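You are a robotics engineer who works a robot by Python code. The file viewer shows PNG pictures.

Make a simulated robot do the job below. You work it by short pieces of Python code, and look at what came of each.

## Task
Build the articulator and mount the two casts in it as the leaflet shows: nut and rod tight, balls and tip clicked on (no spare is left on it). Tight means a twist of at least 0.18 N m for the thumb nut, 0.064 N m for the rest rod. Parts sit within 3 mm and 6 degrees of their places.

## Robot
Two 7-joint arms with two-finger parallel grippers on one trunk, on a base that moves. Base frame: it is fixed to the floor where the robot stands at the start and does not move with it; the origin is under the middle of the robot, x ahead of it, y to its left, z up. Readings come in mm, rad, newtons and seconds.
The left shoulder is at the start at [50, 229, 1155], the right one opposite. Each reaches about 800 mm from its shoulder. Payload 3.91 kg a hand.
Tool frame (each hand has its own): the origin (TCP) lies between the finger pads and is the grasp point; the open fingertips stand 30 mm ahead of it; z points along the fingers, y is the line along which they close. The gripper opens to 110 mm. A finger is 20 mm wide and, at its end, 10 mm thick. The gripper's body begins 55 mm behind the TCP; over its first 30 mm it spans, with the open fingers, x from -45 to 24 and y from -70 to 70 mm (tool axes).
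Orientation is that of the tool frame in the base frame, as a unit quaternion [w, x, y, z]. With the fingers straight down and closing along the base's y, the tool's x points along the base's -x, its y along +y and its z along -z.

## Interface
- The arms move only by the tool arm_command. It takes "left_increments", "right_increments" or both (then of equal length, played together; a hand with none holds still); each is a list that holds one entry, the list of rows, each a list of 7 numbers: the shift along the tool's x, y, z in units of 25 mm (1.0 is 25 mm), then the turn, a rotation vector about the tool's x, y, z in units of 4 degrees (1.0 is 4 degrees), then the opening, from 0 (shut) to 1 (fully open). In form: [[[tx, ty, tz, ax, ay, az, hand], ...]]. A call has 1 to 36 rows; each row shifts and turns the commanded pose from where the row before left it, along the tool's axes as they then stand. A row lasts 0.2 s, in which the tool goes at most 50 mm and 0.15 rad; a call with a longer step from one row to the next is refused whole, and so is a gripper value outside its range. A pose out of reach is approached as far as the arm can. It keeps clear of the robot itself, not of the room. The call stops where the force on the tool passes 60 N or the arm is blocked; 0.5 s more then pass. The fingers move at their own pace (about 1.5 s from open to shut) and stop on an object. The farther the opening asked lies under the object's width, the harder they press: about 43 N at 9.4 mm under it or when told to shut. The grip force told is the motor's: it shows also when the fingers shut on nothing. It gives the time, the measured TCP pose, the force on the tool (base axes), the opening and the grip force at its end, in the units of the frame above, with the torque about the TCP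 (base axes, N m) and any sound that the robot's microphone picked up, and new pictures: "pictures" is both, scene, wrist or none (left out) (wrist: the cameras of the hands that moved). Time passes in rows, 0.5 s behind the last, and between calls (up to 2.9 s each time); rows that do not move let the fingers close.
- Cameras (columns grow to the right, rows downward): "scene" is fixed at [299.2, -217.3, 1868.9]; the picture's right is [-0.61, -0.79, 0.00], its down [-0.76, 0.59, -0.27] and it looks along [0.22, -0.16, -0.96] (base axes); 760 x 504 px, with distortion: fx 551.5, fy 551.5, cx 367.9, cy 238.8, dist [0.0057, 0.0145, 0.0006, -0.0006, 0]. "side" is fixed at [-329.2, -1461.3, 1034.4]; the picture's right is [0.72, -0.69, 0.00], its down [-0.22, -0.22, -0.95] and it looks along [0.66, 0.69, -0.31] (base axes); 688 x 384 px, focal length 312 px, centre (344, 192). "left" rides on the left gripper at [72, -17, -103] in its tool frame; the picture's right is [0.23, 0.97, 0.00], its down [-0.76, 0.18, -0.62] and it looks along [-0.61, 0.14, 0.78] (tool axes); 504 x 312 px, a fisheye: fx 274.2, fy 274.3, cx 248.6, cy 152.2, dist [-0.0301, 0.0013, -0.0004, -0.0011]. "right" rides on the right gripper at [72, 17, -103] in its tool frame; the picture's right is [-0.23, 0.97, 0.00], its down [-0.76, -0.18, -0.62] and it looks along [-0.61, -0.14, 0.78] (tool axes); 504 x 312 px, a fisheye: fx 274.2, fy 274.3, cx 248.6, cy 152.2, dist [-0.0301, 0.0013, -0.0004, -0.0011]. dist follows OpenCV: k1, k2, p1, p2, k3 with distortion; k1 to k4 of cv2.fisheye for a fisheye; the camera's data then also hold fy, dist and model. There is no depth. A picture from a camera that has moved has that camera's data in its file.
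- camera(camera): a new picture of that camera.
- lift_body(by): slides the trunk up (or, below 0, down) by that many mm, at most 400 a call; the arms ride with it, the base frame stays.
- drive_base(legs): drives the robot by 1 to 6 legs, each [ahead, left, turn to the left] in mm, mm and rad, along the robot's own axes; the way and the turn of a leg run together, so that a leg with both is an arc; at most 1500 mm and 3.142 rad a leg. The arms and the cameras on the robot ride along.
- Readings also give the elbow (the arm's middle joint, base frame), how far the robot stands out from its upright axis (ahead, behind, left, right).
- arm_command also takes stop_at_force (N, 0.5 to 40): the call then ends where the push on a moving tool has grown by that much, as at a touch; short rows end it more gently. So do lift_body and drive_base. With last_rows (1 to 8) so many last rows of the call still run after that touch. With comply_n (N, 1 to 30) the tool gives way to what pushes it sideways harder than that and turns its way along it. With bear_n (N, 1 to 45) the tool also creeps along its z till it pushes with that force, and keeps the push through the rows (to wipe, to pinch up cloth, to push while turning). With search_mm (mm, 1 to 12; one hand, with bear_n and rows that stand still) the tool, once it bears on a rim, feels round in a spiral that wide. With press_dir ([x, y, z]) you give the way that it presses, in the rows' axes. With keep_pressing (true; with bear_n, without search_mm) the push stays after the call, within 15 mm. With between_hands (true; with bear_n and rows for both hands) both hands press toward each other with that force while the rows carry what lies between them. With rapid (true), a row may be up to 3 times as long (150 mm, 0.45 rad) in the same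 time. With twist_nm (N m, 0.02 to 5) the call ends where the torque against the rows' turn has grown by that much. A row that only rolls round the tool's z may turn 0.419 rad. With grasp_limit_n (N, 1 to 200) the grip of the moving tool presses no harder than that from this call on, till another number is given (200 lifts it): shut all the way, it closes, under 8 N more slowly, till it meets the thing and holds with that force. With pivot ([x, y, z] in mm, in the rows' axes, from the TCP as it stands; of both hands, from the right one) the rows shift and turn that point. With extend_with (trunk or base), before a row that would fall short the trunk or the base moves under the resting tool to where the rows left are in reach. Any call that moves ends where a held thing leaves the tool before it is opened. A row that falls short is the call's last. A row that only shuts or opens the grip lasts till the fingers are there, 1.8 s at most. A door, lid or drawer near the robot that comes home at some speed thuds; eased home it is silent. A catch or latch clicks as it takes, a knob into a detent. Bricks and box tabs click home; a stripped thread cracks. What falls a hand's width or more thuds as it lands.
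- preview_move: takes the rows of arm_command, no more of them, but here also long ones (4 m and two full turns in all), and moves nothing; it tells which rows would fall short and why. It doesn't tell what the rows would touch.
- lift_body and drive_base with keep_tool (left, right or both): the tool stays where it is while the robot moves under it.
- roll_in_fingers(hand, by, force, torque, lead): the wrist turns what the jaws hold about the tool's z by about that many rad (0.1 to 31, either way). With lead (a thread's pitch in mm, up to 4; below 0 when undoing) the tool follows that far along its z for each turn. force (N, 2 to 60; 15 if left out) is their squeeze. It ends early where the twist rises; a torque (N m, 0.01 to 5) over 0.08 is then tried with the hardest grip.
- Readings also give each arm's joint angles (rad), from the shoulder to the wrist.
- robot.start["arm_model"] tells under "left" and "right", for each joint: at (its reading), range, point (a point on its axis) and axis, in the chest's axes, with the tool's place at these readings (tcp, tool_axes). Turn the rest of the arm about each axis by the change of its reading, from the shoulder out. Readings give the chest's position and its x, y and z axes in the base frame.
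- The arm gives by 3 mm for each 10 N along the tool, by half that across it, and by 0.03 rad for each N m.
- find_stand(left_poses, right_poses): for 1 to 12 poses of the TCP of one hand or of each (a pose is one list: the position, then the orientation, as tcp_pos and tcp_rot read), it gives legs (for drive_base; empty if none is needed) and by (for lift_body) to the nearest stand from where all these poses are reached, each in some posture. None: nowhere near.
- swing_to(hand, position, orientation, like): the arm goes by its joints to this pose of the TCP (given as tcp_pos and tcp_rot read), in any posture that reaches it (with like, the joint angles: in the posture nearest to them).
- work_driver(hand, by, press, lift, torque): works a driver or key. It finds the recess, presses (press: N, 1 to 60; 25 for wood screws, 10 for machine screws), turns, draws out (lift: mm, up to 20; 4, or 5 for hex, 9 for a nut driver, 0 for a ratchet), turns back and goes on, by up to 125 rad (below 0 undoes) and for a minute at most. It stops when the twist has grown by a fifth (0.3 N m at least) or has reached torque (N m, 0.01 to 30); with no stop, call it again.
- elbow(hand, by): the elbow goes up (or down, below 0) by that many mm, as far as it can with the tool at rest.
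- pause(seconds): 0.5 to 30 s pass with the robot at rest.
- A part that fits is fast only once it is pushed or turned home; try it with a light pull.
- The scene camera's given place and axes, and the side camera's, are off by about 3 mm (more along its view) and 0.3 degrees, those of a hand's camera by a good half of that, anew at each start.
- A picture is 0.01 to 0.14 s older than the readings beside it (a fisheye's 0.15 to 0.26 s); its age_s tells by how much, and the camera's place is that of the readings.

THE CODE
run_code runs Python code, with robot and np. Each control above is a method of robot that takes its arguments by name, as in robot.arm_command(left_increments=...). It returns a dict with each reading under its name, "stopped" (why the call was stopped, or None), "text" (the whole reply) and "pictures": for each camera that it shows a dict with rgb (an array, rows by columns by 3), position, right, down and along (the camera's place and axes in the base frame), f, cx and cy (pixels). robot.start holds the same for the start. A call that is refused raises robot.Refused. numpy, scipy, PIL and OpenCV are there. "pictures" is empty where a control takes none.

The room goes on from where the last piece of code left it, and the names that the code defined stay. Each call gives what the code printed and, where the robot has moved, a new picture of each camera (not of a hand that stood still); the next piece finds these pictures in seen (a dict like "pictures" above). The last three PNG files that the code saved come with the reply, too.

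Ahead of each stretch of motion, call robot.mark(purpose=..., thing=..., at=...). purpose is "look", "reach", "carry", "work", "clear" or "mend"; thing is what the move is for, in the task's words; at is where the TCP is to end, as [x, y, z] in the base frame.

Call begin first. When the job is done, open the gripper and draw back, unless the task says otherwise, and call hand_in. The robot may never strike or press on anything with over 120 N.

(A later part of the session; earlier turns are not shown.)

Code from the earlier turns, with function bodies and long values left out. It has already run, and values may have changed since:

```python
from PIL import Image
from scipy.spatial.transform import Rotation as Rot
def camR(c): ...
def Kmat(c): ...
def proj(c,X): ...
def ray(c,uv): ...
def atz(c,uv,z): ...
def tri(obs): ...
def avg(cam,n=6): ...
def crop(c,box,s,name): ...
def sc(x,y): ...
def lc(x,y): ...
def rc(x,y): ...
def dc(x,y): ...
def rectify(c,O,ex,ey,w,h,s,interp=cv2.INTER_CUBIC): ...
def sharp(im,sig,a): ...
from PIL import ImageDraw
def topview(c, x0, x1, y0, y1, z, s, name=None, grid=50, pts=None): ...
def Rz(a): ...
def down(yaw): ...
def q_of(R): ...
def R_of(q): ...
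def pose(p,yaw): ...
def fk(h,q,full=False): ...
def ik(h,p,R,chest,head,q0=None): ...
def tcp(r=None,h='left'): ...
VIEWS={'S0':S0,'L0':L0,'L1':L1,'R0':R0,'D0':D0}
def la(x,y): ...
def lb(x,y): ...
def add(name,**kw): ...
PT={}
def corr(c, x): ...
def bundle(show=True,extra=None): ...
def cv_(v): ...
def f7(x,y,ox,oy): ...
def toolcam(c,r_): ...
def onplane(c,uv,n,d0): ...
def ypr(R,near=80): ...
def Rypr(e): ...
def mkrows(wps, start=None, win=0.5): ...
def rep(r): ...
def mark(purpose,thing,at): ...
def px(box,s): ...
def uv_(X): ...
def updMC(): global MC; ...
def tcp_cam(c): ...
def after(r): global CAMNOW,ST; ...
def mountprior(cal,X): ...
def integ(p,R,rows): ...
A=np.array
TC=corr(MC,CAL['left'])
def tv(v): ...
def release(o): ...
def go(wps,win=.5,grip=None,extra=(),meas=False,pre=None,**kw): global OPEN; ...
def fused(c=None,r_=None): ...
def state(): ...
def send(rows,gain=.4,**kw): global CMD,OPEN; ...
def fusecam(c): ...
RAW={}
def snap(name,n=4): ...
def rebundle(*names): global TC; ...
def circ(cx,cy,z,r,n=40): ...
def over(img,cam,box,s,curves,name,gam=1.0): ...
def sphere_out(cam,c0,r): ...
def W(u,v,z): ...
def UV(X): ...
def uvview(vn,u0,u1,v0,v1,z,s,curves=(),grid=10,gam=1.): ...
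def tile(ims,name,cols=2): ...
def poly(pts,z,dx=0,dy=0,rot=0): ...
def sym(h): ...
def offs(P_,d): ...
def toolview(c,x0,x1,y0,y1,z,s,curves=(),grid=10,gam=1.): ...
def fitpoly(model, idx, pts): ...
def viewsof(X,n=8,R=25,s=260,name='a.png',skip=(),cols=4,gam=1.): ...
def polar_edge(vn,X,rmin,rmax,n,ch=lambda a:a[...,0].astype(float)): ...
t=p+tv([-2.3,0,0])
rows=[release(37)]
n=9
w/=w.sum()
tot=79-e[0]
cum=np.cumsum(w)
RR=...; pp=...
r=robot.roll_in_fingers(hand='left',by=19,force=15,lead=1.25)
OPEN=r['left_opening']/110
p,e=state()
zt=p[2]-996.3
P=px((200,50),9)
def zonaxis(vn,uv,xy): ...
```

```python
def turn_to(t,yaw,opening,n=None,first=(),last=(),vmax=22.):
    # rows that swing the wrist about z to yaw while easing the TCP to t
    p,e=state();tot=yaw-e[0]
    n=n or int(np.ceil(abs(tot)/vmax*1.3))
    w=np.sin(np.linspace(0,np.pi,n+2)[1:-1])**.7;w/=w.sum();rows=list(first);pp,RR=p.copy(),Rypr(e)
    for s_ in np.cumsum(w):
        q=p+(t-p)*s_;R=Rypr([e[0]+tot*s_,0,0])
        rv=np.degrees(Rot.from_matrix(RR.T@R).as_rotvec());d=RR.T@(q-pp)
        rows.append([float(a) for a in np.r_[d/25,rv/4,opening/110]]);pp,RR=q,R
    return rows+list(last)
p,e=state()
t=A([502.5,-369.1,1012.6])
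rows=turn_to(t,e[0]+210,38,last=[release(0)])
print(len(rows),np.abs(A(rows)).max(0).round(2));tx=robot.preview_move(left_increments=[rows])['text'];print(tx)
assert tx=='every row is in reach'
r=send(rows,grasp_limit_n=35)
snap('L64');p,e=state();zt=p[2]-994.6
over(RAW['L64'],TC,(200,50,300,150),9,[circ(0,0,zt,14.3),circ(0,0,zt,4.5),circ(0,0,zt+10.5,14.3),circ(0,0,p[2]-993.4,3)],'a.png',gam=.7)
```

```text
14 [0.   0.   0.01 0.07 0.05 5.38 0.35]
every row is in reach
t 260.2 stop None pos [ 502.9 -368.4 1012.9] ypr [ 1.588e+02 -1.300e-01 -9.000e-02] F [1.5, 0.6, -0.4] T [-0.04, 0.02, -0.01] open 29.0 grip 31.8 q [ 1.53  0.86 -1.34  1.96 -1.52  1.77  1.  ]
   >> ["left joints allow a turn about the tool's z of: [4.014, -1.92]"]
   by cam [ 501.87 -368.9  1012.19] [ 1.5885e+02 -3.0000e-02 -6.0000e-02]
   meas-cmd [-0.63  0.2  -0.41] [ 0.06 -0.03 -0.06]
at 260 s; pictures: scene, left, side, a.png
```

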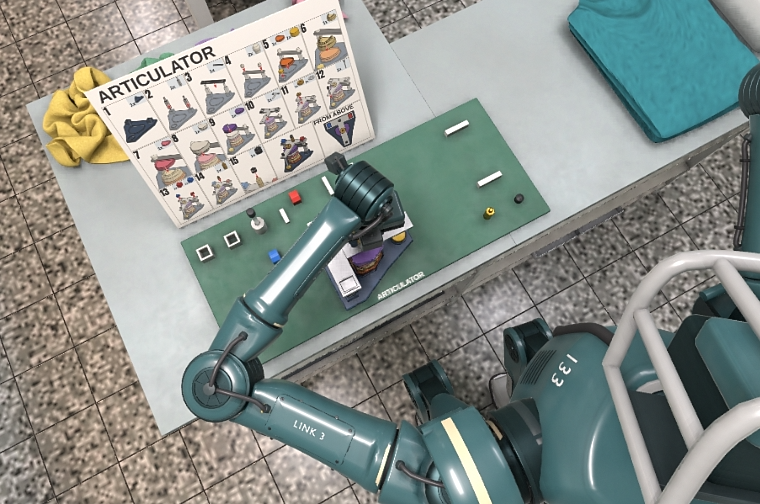

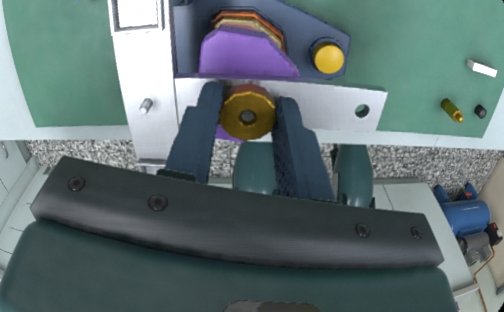

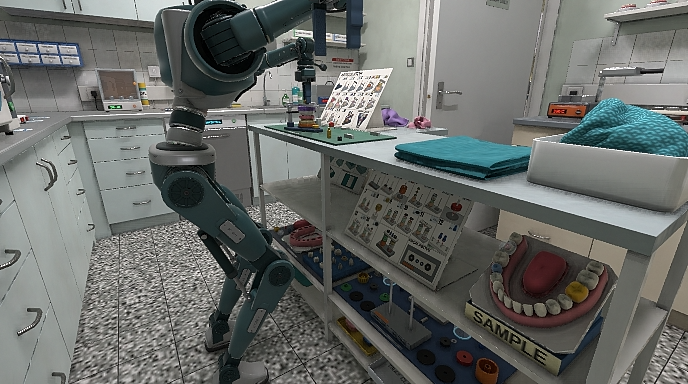

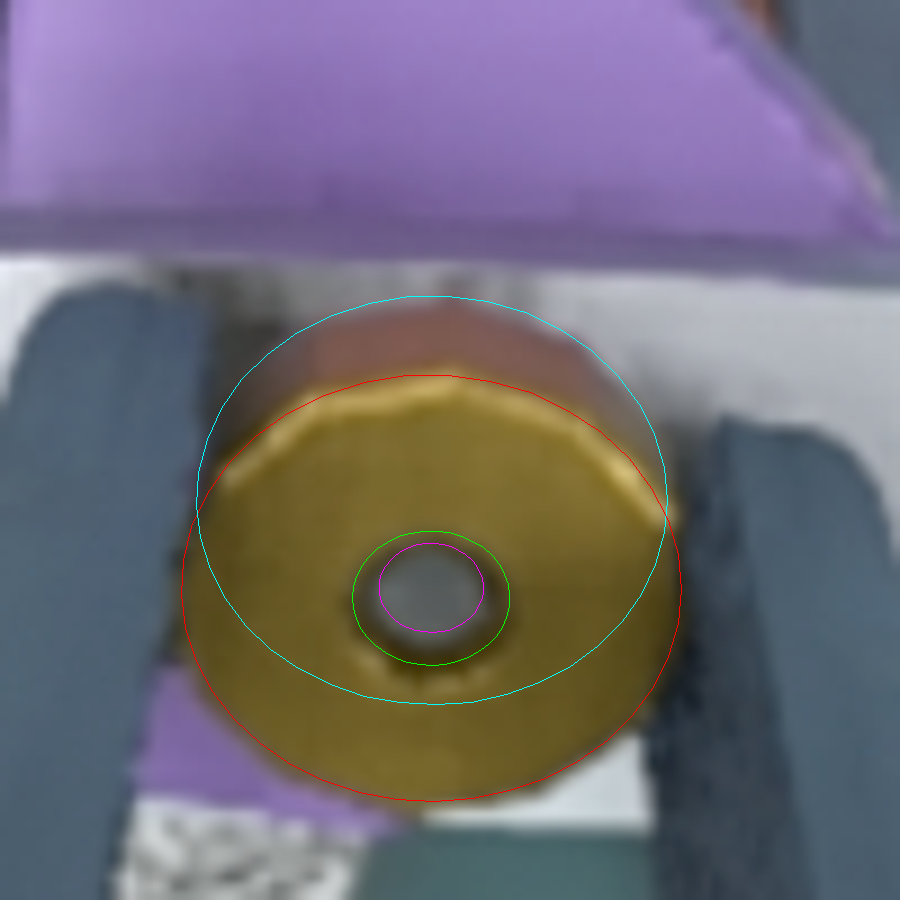

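```python
rows=[[0,0,0,0,0,0,0]]*2+[[0,0,0,0,0,0.7,0]]+[[0,0,0,0,0,1.55,0]]*33
print(robot.preview_move(left_increments=[rows])['text'])
r=send(rows,bear_n=12,pivot=[-0.3,-0.1,0],twist_nm=0.24)
print(r['text'][:400]);print(r['text'][-500:])
snap('L65');p,e=state();zt=p[2]-994.6
over(RAW['L65'],TC,(200,50,300,150),9,[circ(0,0,zt,14.3),circ(0,0,zt,4.5),circ(0,0,zt+10.5,14.3),circ(0,0,p[2]-993.4,3)],'a.png',gam=.7)
```

```text
every row is in reach
t 264.0 stop stopped in row 15 (left hand): the torque grew by the amount asked; the commanded pose is now the measured one pos [ 502.2 -370.9 1011.3] ypr [ 9.097e+01  8.000e-02 -4.000e-01] F [0.8, 1.4, 0.1] T [-0.01, 0.05, 0.04] open 28.8 grip 32.8 q [ 1.5   0.85 -1.3   1.96 -1.53  1.78 -0.18]
   >> ["left joints allow a turn about the tool's z of: [2.793, -3.142]", 'stopped in row 15 (left hand): the torque grew by the amount asked; the commanded pose is now the measured one']
   by cam [ 501.92 -370.48 1011.22] [ 9.102e+01  5.000e-02 -3.300e-01]
time: 264.0
left_tcp_pos: [502.2, -370.9, 1011.3]
left_tcp_rot: [-0.002, 0.713, -0.701, 0.003]
left_ft_force: [0.8, 1.4, 0.1]
left_torque: [-0.01, 0.05, 0.04]
left_opening: 28.8
left_grasp_force: 32.8
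left_joint angles: [1.503, 0.852, -1.304, 1.96, -1.534, 1.785, -0.176]
left_elbow: [425.2, -86.5, 1138.0]
right_tcp_pos: [52.9, -1042.2, 1124.7]
right_tcp_rot: [0.0, 0.133, 0.991, 0.0]
right_ft_force
.218, 1.854, 1.107, 1.681, 0.962]
right_elbow: [269.6, -840.5, 1272.3]
left joints allow a turn about the tool's z of: [2.793, -3.142]
trunk travel left (down, up): [-365.0, 138.0]
robot x, y, heading: [47.8, -447.0, -0.268]
stands out: [479.0, 295.0, 515.0, 641.0]
chest position: [45.8, -449.0, 1146.4]
chest axes: [[0.964, -0.2658, 0.0002], [0.2658, 0.964, 0.0], [-0.0002, 0.0001, 1.0]]
stopped in row 15 (left hand): the torque grew by the amount asked; the commanded pose is now the measured one
at 264 s; pictures: scene, left, side, a.png
```

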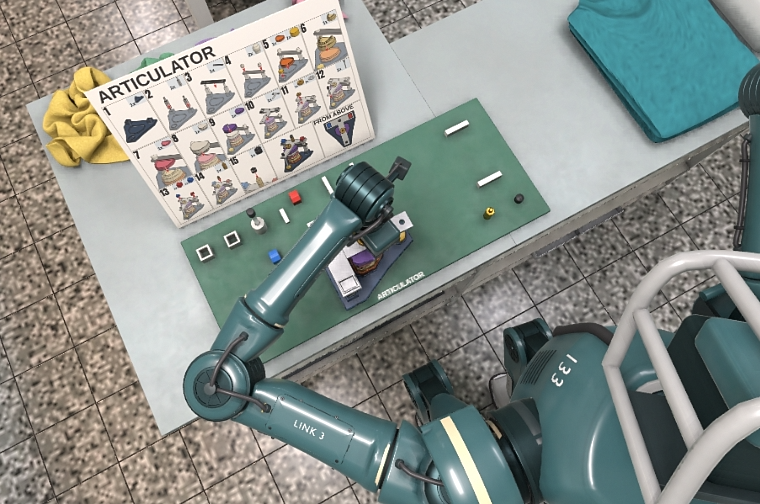

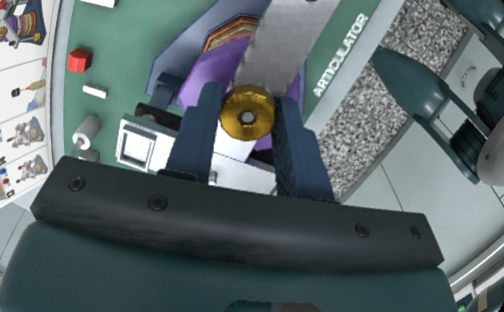

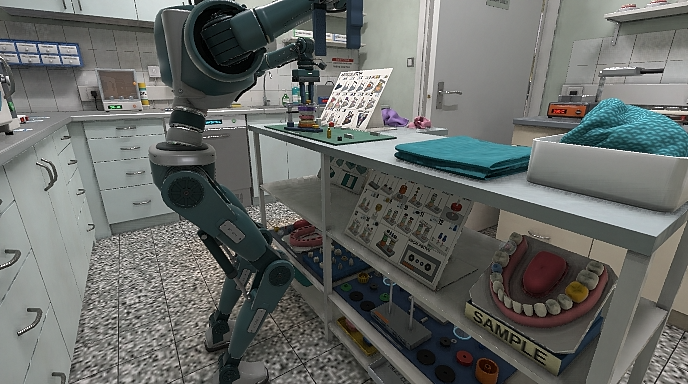

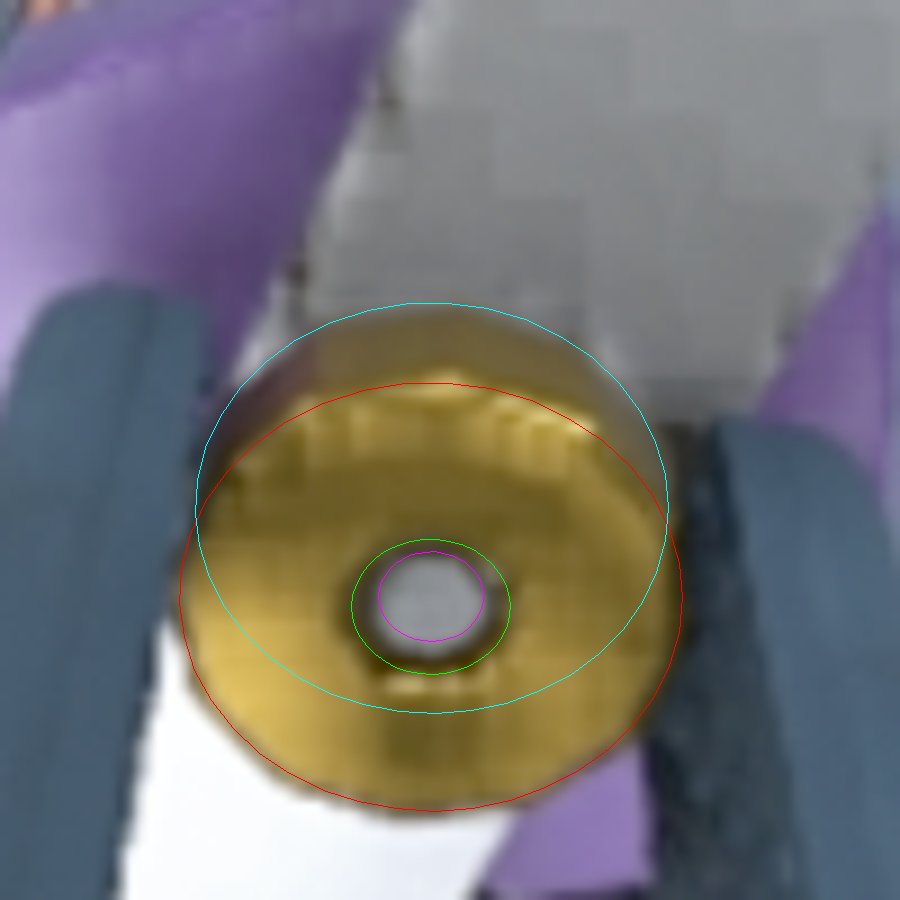

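```python
s=avg('scene',8)
S4=s
print(VIEWS['S3'].keys())
a=crop(VIEWS['S3'],(295,195,435,320),5,'c.png');b=crop(s,(295,195,435,320),5,'c.png')
tile([a,b],'a.png')
tile([uvview(k,-80,80,-150,30,978.3,4,grid=20) for k in ['L55','L63','L64','L65']],'b.png',2)
tile([uvview(k,-80,80,-150,30,881.6,4,grid=20) for k in ['L55','L63','L64','L65']],'c.png',2)
```

```text
dict_keys(['position', 'right', 'down', 'along', 'f', 'cx', 'cy', 'fy', 'dist', 'model', 'age_s', 'rgb'])
at 264 s; pictures: a.png, b.png, c.png
```

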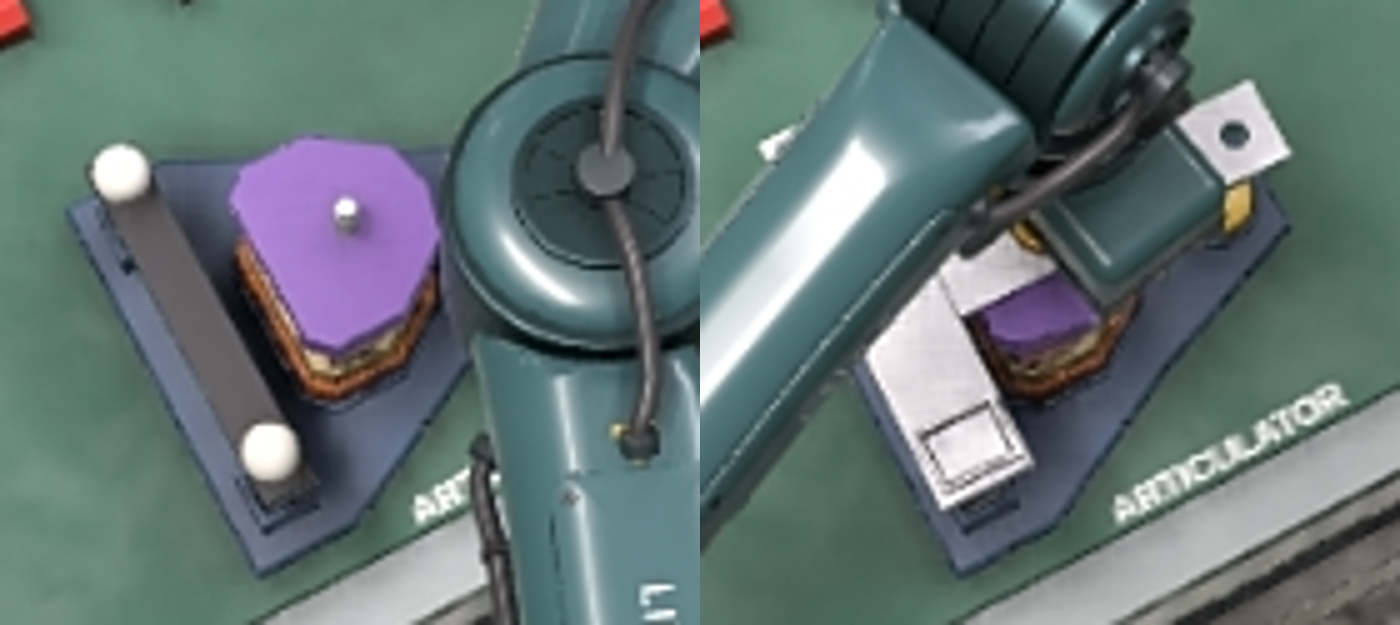

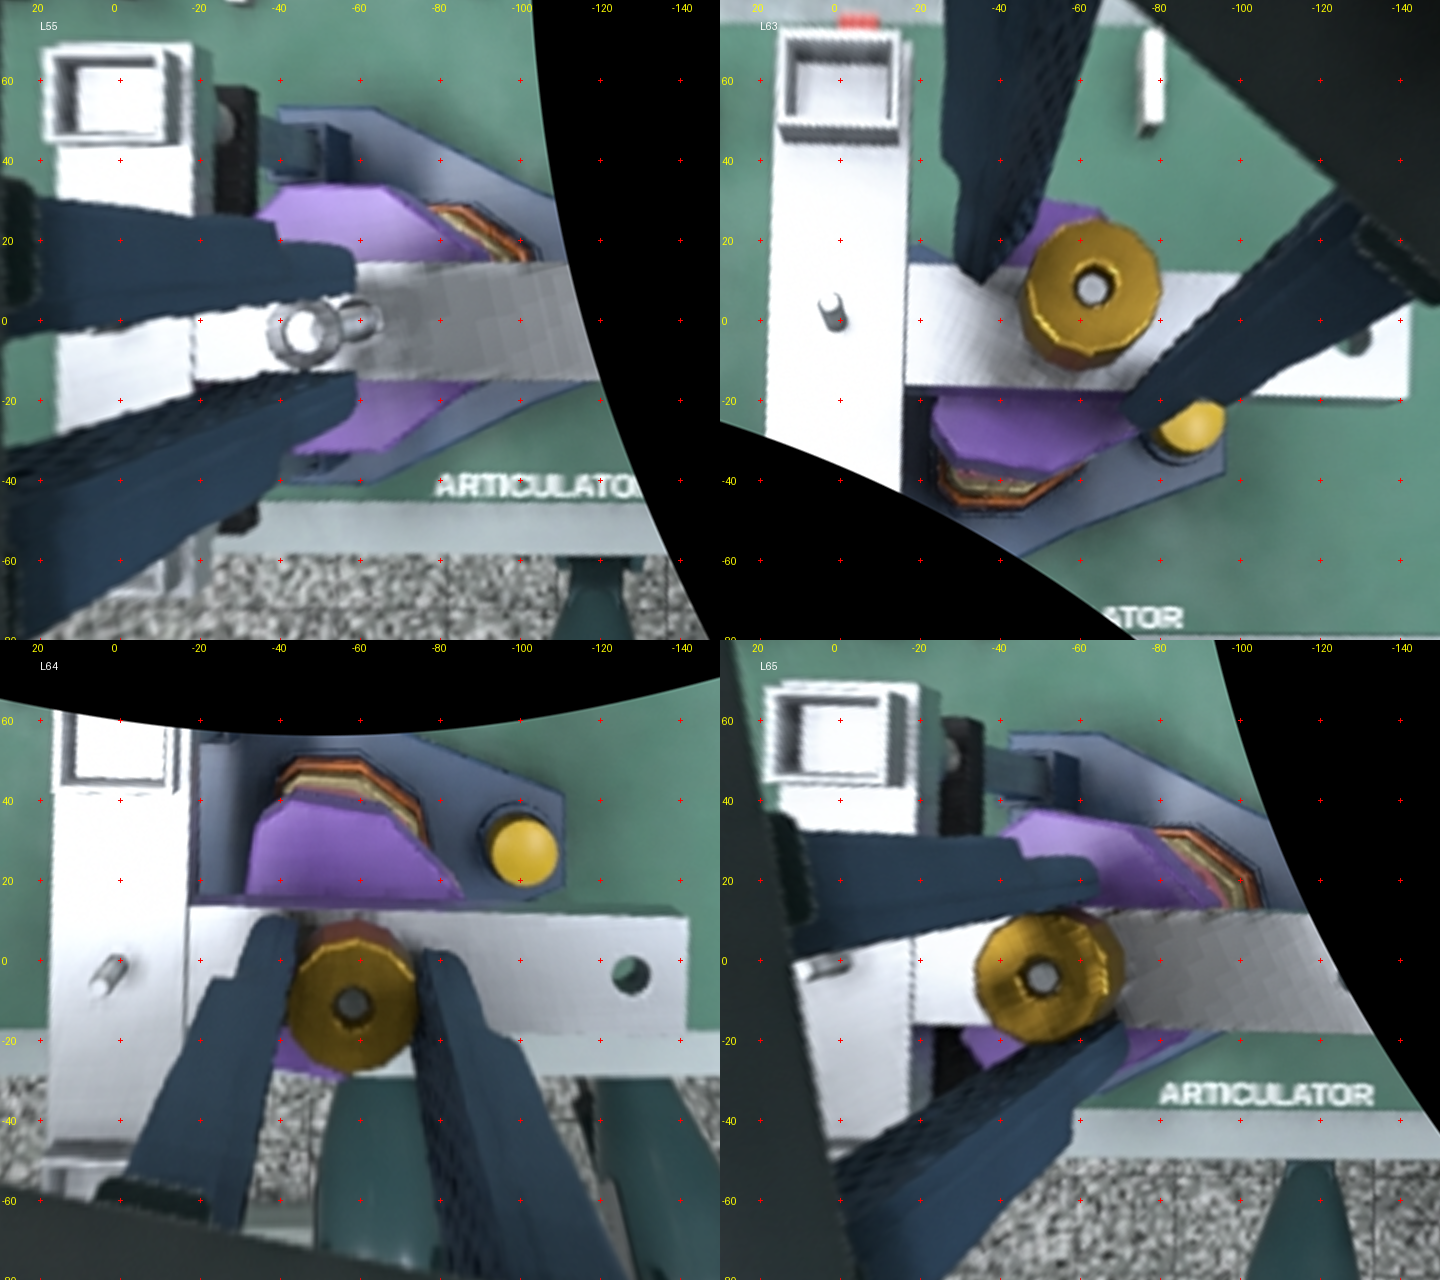

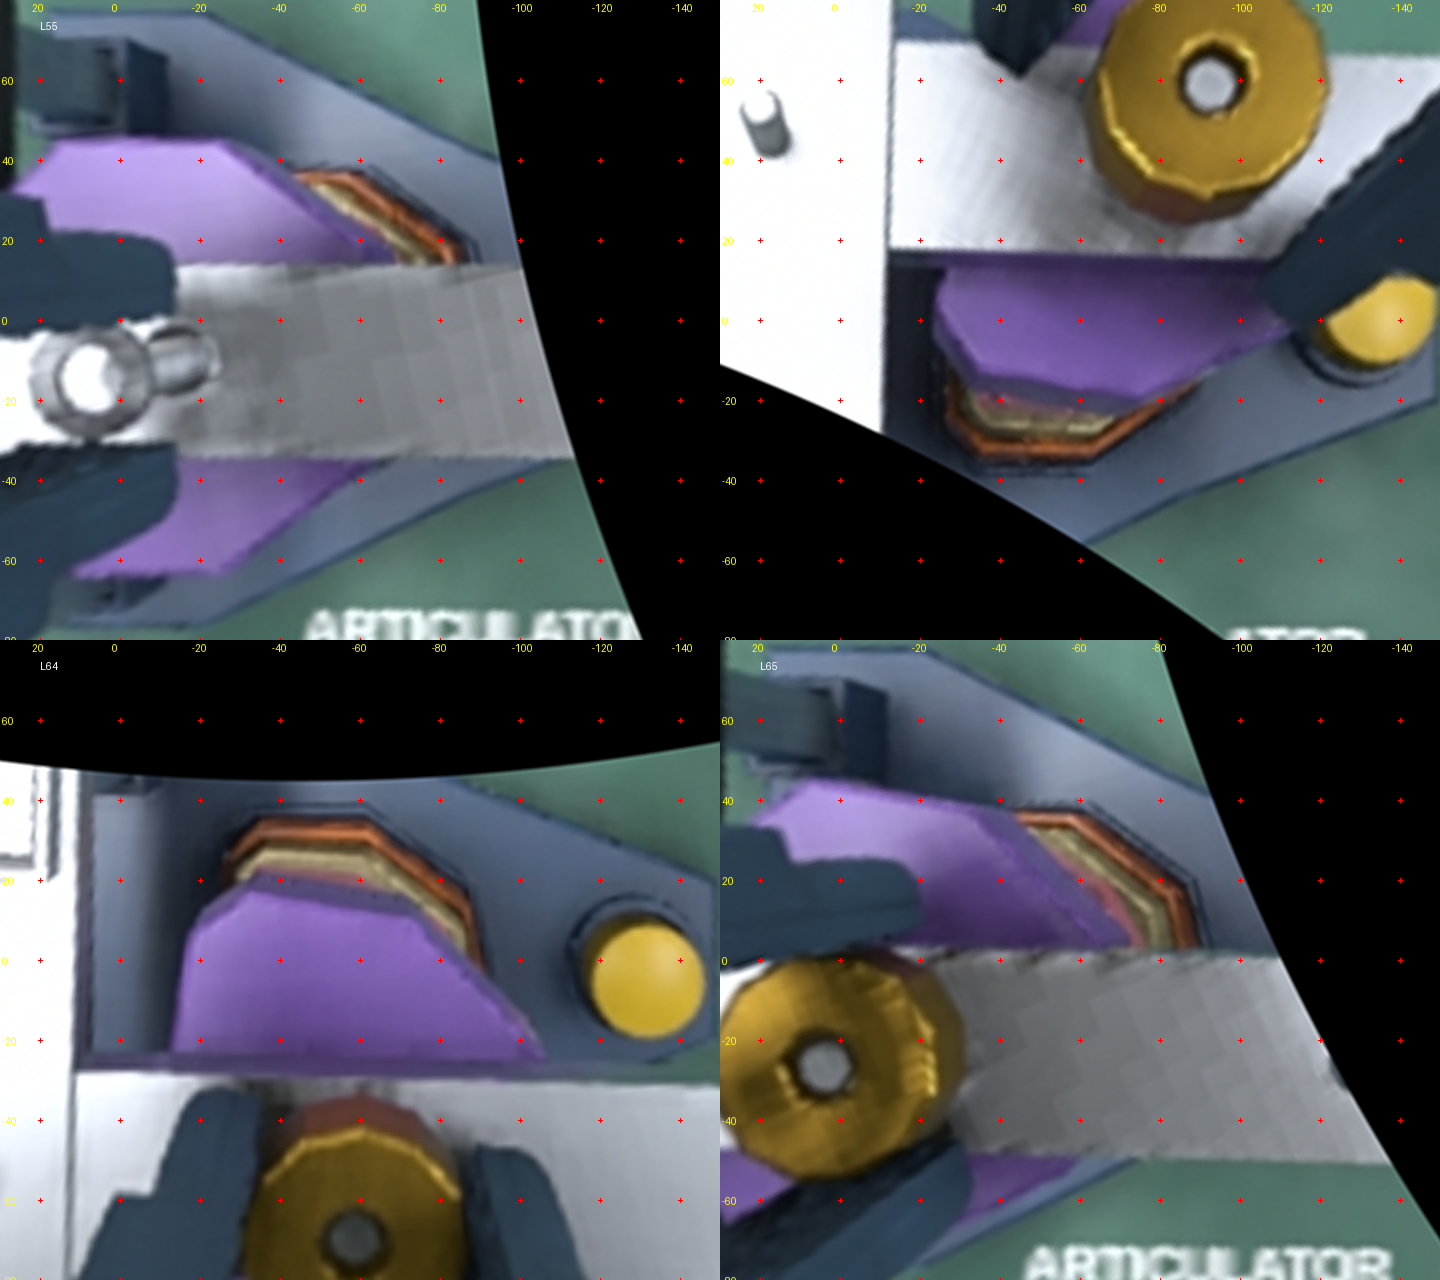

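```python
def sheet(keys,X,R=60,s=320,name='a.png',cols=4,gam=1.):
    ims=[]
    for k in keys:
        c=cv_(k);dd=X-c['position'];d=np.linalg.norm(dd);uv=proj(c,X[None])[0];r_=R*274/d
        im=Image.fromarray((255*(VIEWS[k]['rgb']/255.)**gam).astype(np.uint8)).transform((s,s),Image.EXTENT,(uv[0]+.5-r_,uv[1]+.5-r_,uv[0]+.5+r_,uv[1]+.5+r_),Image.BICUBIC)
        ImageDraw.Draw(im).text((3,3),'%s d%.0f el%.0f'%(k,d,np.degrees(np.arcsin(-dd[2]/d))),fill=(255,0,255));ims.append(im)
    tile(ims,name,cols)
X=W(0,-58,935)
ks=[]
for i in range(26,66):
    k='L%d'%i;c=cv_(k);dd=X-c['position'];uv=proj(c,X[None])[0]
    if dd@c['along']>0 and 0<uv[0]<504 and 0<uv[1]<200: ks.append(k)
print(ks)
sheet(ks[:20],X,name='a.png',cols=5,s=300);sheet(ks[20:],X,name='b.png',cols=5,s=300)
```

```text
['L29', 'L30', 'L31', 'L34', 'L35', 'L36', 'L38', 'L39', 'L40', 'L42', 'L43', 'L44', 'L46', 'L47', 'L48', 'L50', 'L51', 'L52', 'L55', 'L56', 'L59', 'L60', 'L61', 'L62', 'L63', 'L64', 'L65']
at 264 s; pictures: a.png, b.png
```

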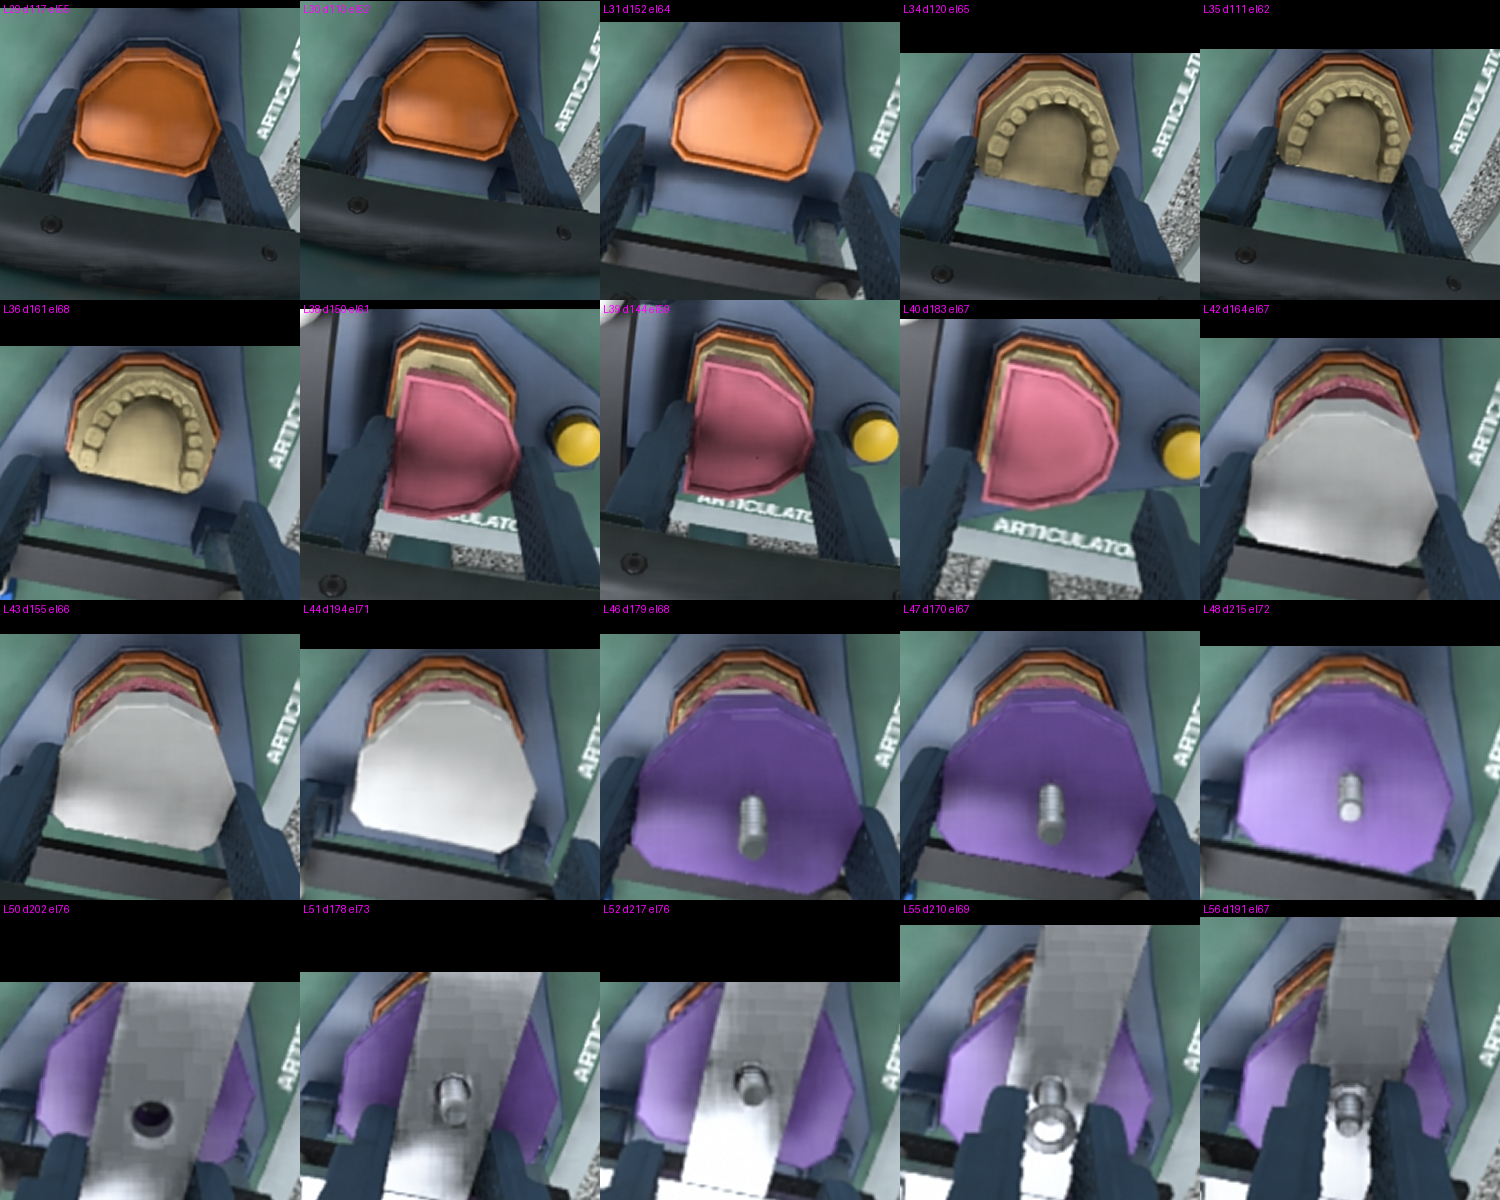

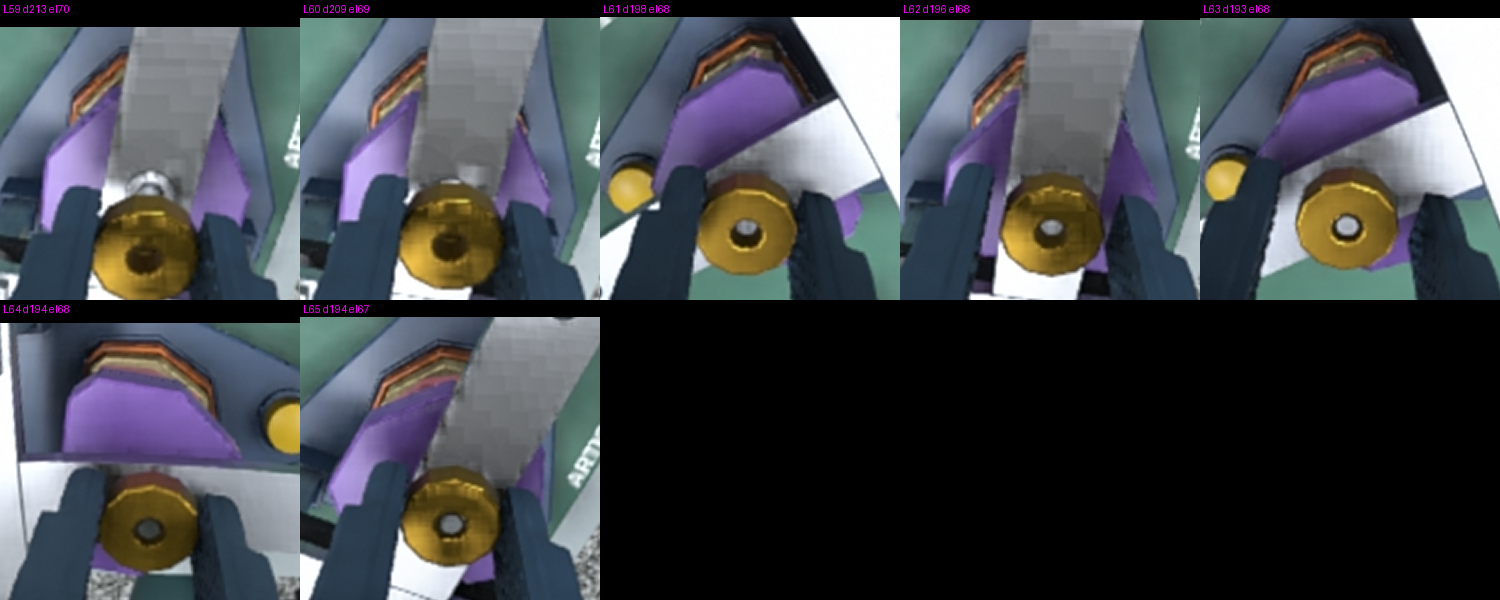

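```python
p,e=state()
mark('mend','purple plate turned with the thumb nut',p)
rows=[[0,0,0,0,0,-0.25,0]]*12+[[0,0,0,0,0,0,0]]*2
r=send(rows,twist_nm=0.11)
print(r['text'][:300])
snap('L66')
tile([uvview(k,-60,60,-130,10,970,5,grid=20) for k in ['L55','L65','L66']],'a.png',2)
```

```text
t 267.2 stop None pos [ 502.7 -371.1 1011.1] ypr [ 1.0291e+02  4.0000e-02 -3.2000e-01] F [0.3, 0.4, -0.1] T [-0.01, 0.0, 0.05] open 27.2 grip 32.5 q [ 1.5   0.85 -1.3   1.96 -1.53  1.79  0.03]
   >> ['left_mean force: [-0.09, 0.17, 0.52]', "left joints allow a turn about the tool's z of: [2.967, -2.967]"]
   by cam [ 502.79 -370.46 1010.95] [ 1.0289e+02  1.0000e-02 -2.5000e-01]
   meas-cmd [ 0.87  0.03 -0.27] [-0.13 -0.11  0.06]
time: 267.2
left_tcp_pos: [502.7, -371.1, 1011.1]
left_tcp_rot: [-0.002, 0.782, -0.623, 0.002]
left_ft_force: [0.3, 0.4, -0.1]
left_mean force: [-0.09, 0.17, 0.52]
left_torque: [-0.01, 0.0, 0.05]
left_opening: 27.2
left_grasp_force: 32.5
left_joint angles: [1.503, 0.848, -1.304, 1.957, -1.534, 1.787
at 267 s; pictures: scene, left, side, a.png
```

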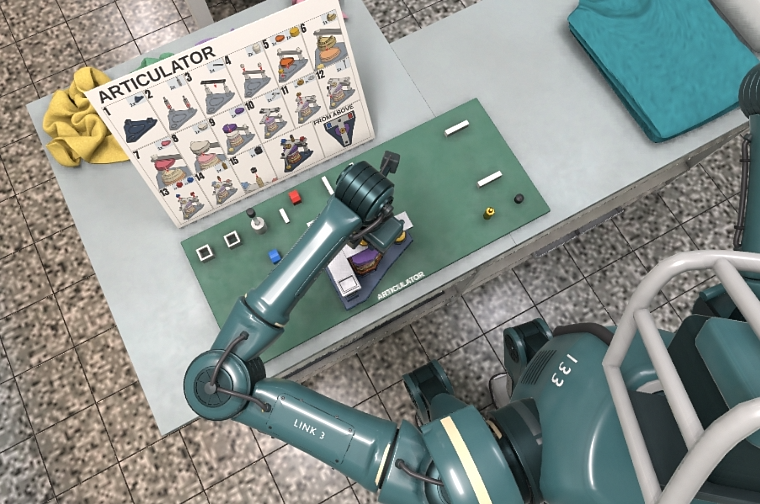

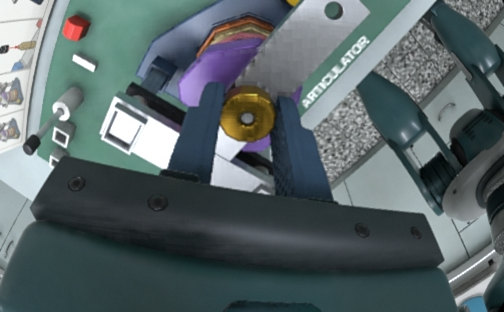

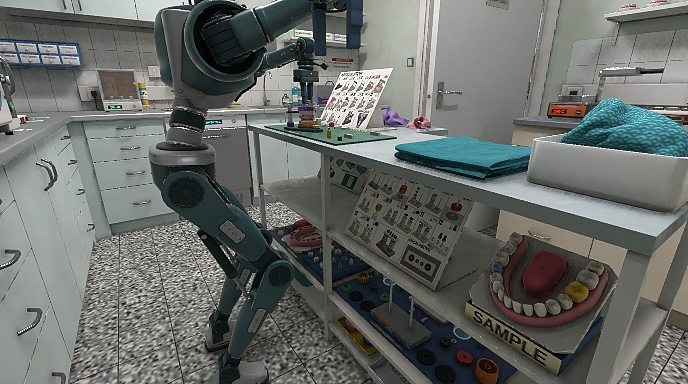

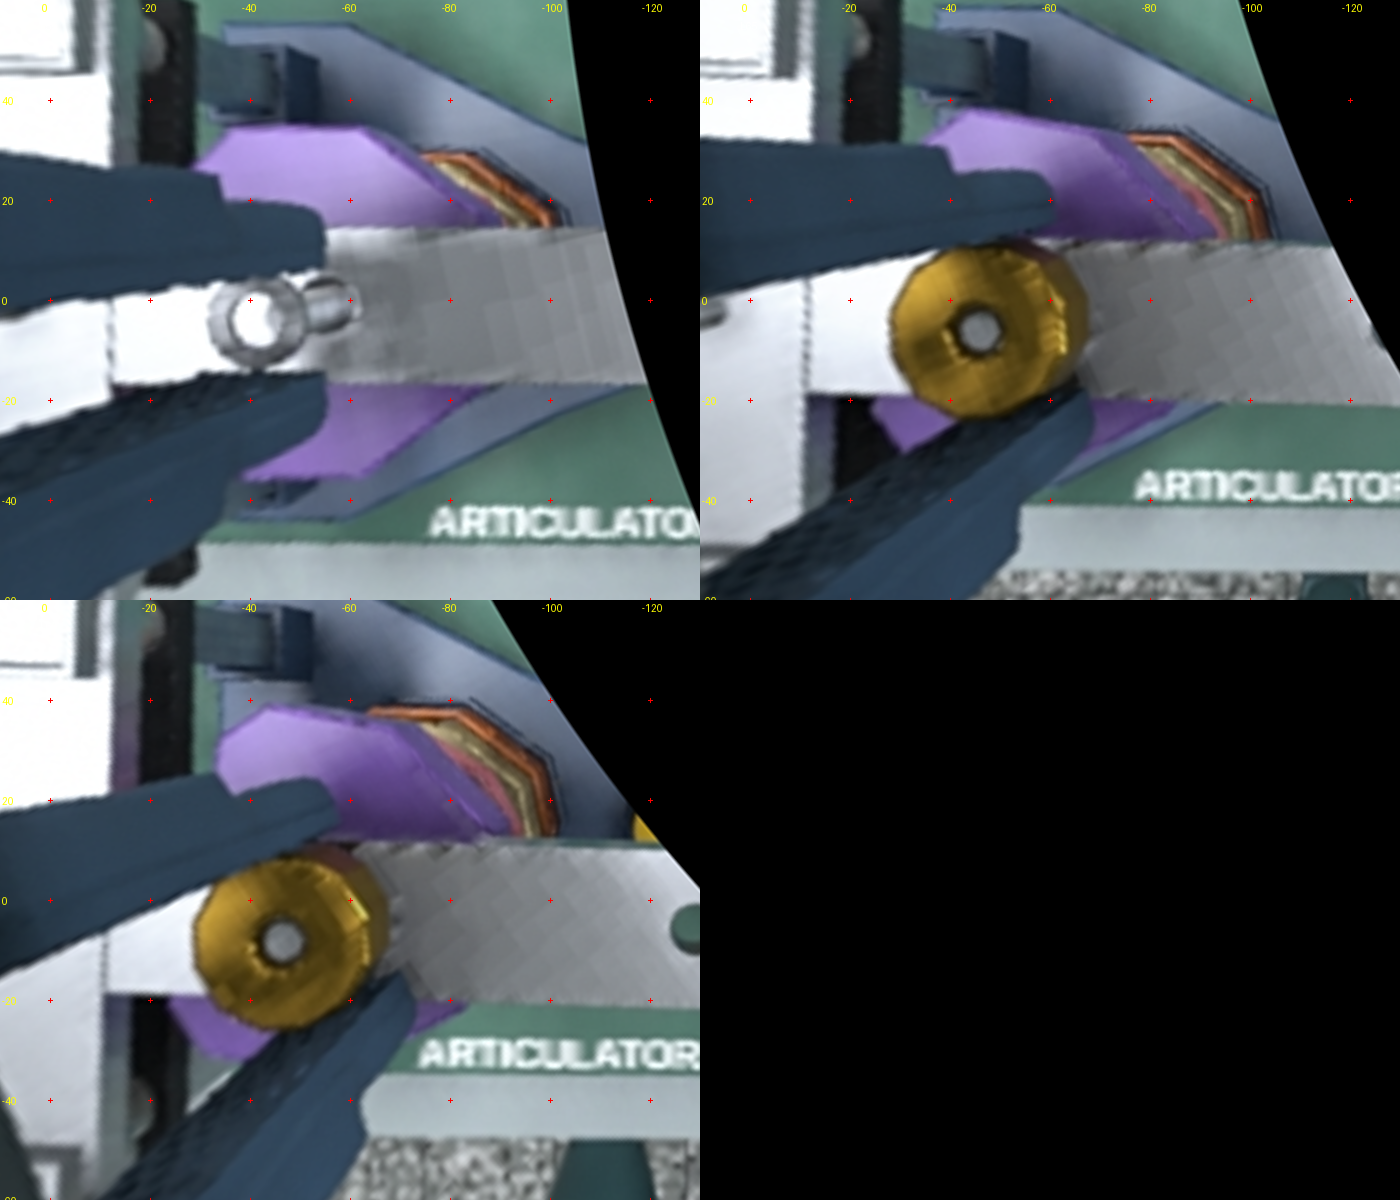

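```python
def nutangle(vn,z=994.4):
    c=cv_(vn);X=atz(c,A([P(430,605)]),z)[0];X=X.copy()
    u,v,_=UV(X)[0]
    return uvview(vn,u-20,u+20,v-20,v+20,z,12,grid=0,curves=[[(u+15.5*np.cos(a),v+15.5*np.sin(a)),(u+18*np.cos(a),v+18*np.sin(a))] for a in np.radians(np.arange(0,360,30))])
P=px((200,50),9)
tile([nutangle(k) for k in ['L64','L65','L66']],'a.png',3)
```

```text
at 267 s; pictures: a.png
```

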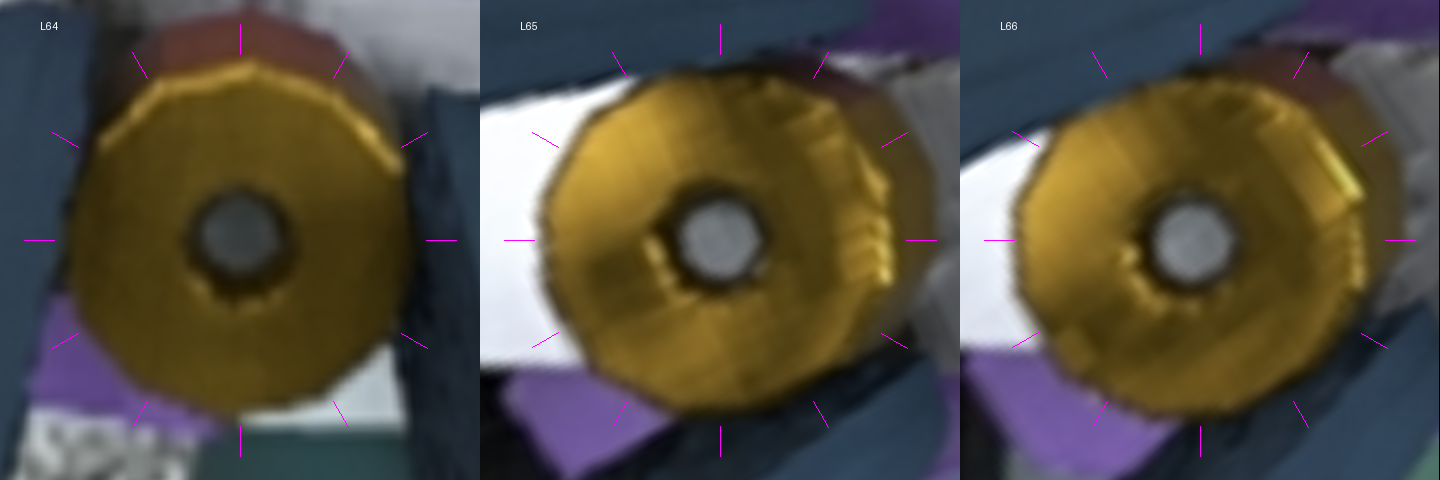

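```python
rows=[[0,0,0,0,0,-0.25,0]]*13+[[0,0,0,0,0,0,0]]*2
r=send(rows,twist_nm=0.11)
print(r['text'][:300])
snap('L67')
tile([uvview(k,-60,60,-130,10,970,5,grid=20) for k in ['L66','L67']],'a.png',2)
tile([nutangle(k) for k in ['L66','L67']],'b.png',2)
```

```text
t 268.6 stop stopped in row 5 (left hand): the torque grew by the amount asked; the commanded pose is now the measured one pos [ 503.8 -369.7 1011. ] ypr [106.26   0.11  -0.23] F [-0.1, -1.2, 0.0] T [-0.02, 0.01, 0.0] open 27.2 grip 33.3 q [ 1.5   0.85 -1.3   1.96 -1.54  1.79  0.08]
   >> ["left joints allow a turn about the tool's z of: [2.967, -2.793]", 'stopped in row 5 (left hand): the torque grew by the amount asked; the commanded pose is now the measured one']
   by cam [ 503.21 -369.47 1010.69] [106.24   0.11  -0.17]
time: 268.6
left_tcp_pos: [503.8, -369.7, 1011.0]
left_tcp_rot: [-0.001, 0.8, -0.6, 0.002]
left_ft_force: [-0.1, -1.2, 0.0]
left_torque: [-0.02, 0.01, 0.0]
left_opening: 27.2
left_grasp_force: 33.3
left_joint angles: [1.501, 0.852, -1.302, 1.955, -1.536, 1.787, 0.082]
left_elbow: [423.6, -86.8, 1133
at 269 s; pictures: scene, left, side, a.png, b.png
```

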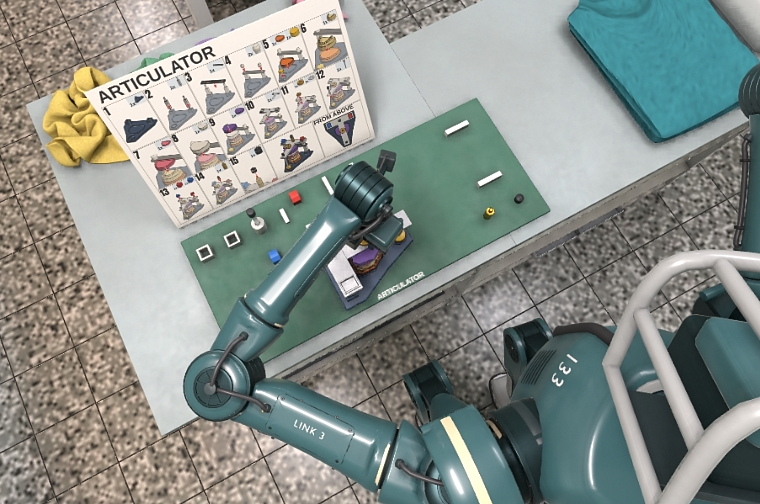

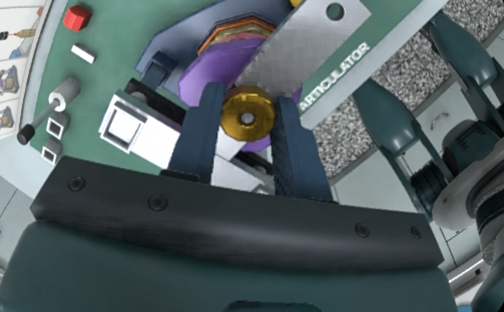

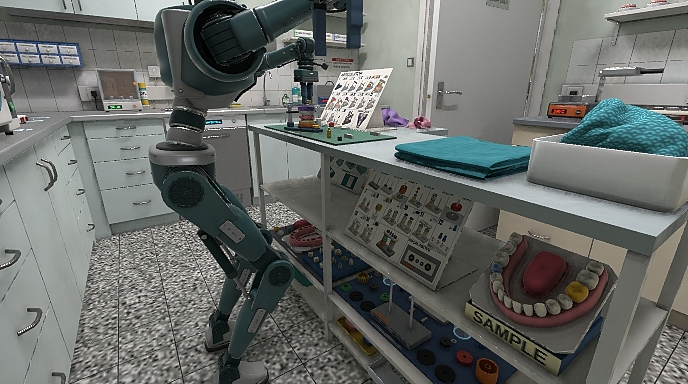

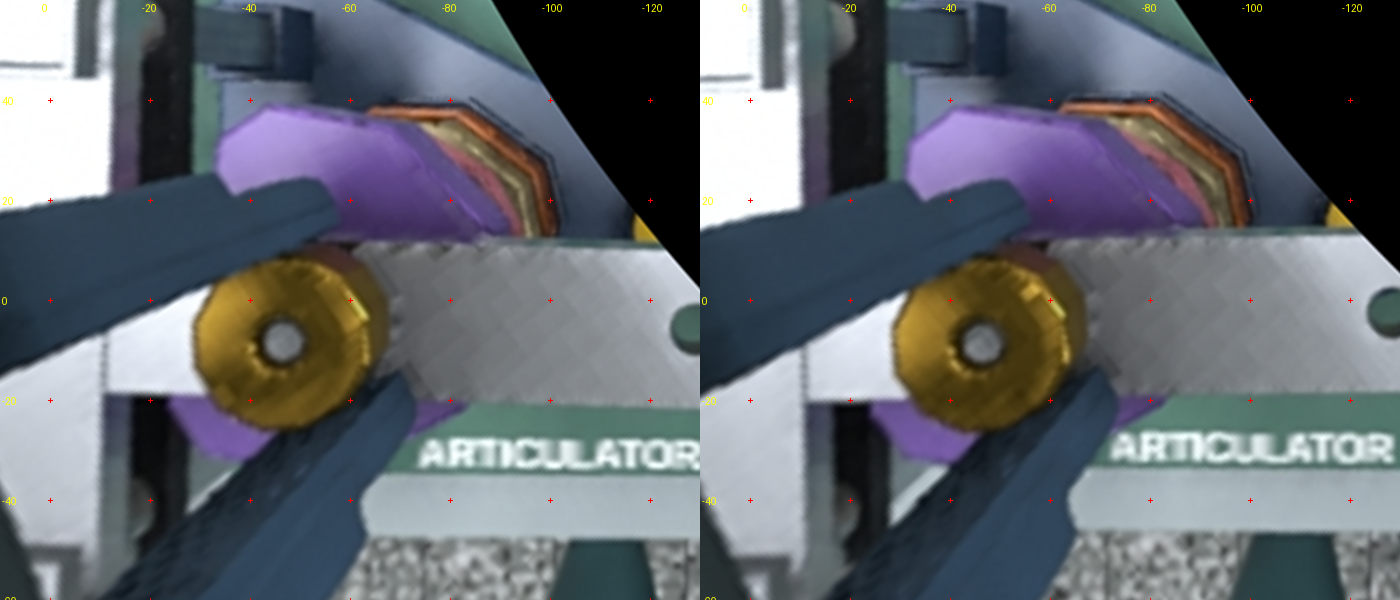

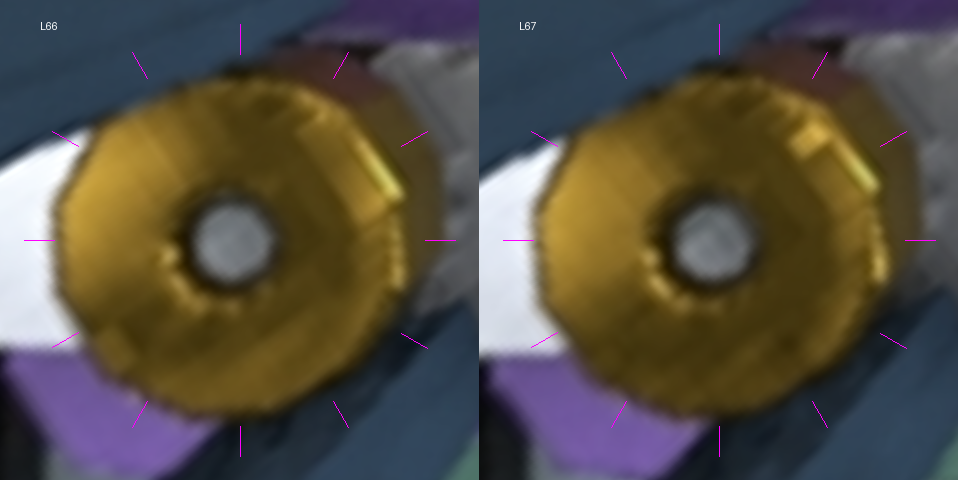

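```python
uvview('L48',-45,45,-100,-20,970,11,grid=10).save('a.png')
uvview('L67',-45,45,-100,-20,970,11,grid=10).save('b.png')
```

```text
at 269 s; pictures: a.png, b.png
```

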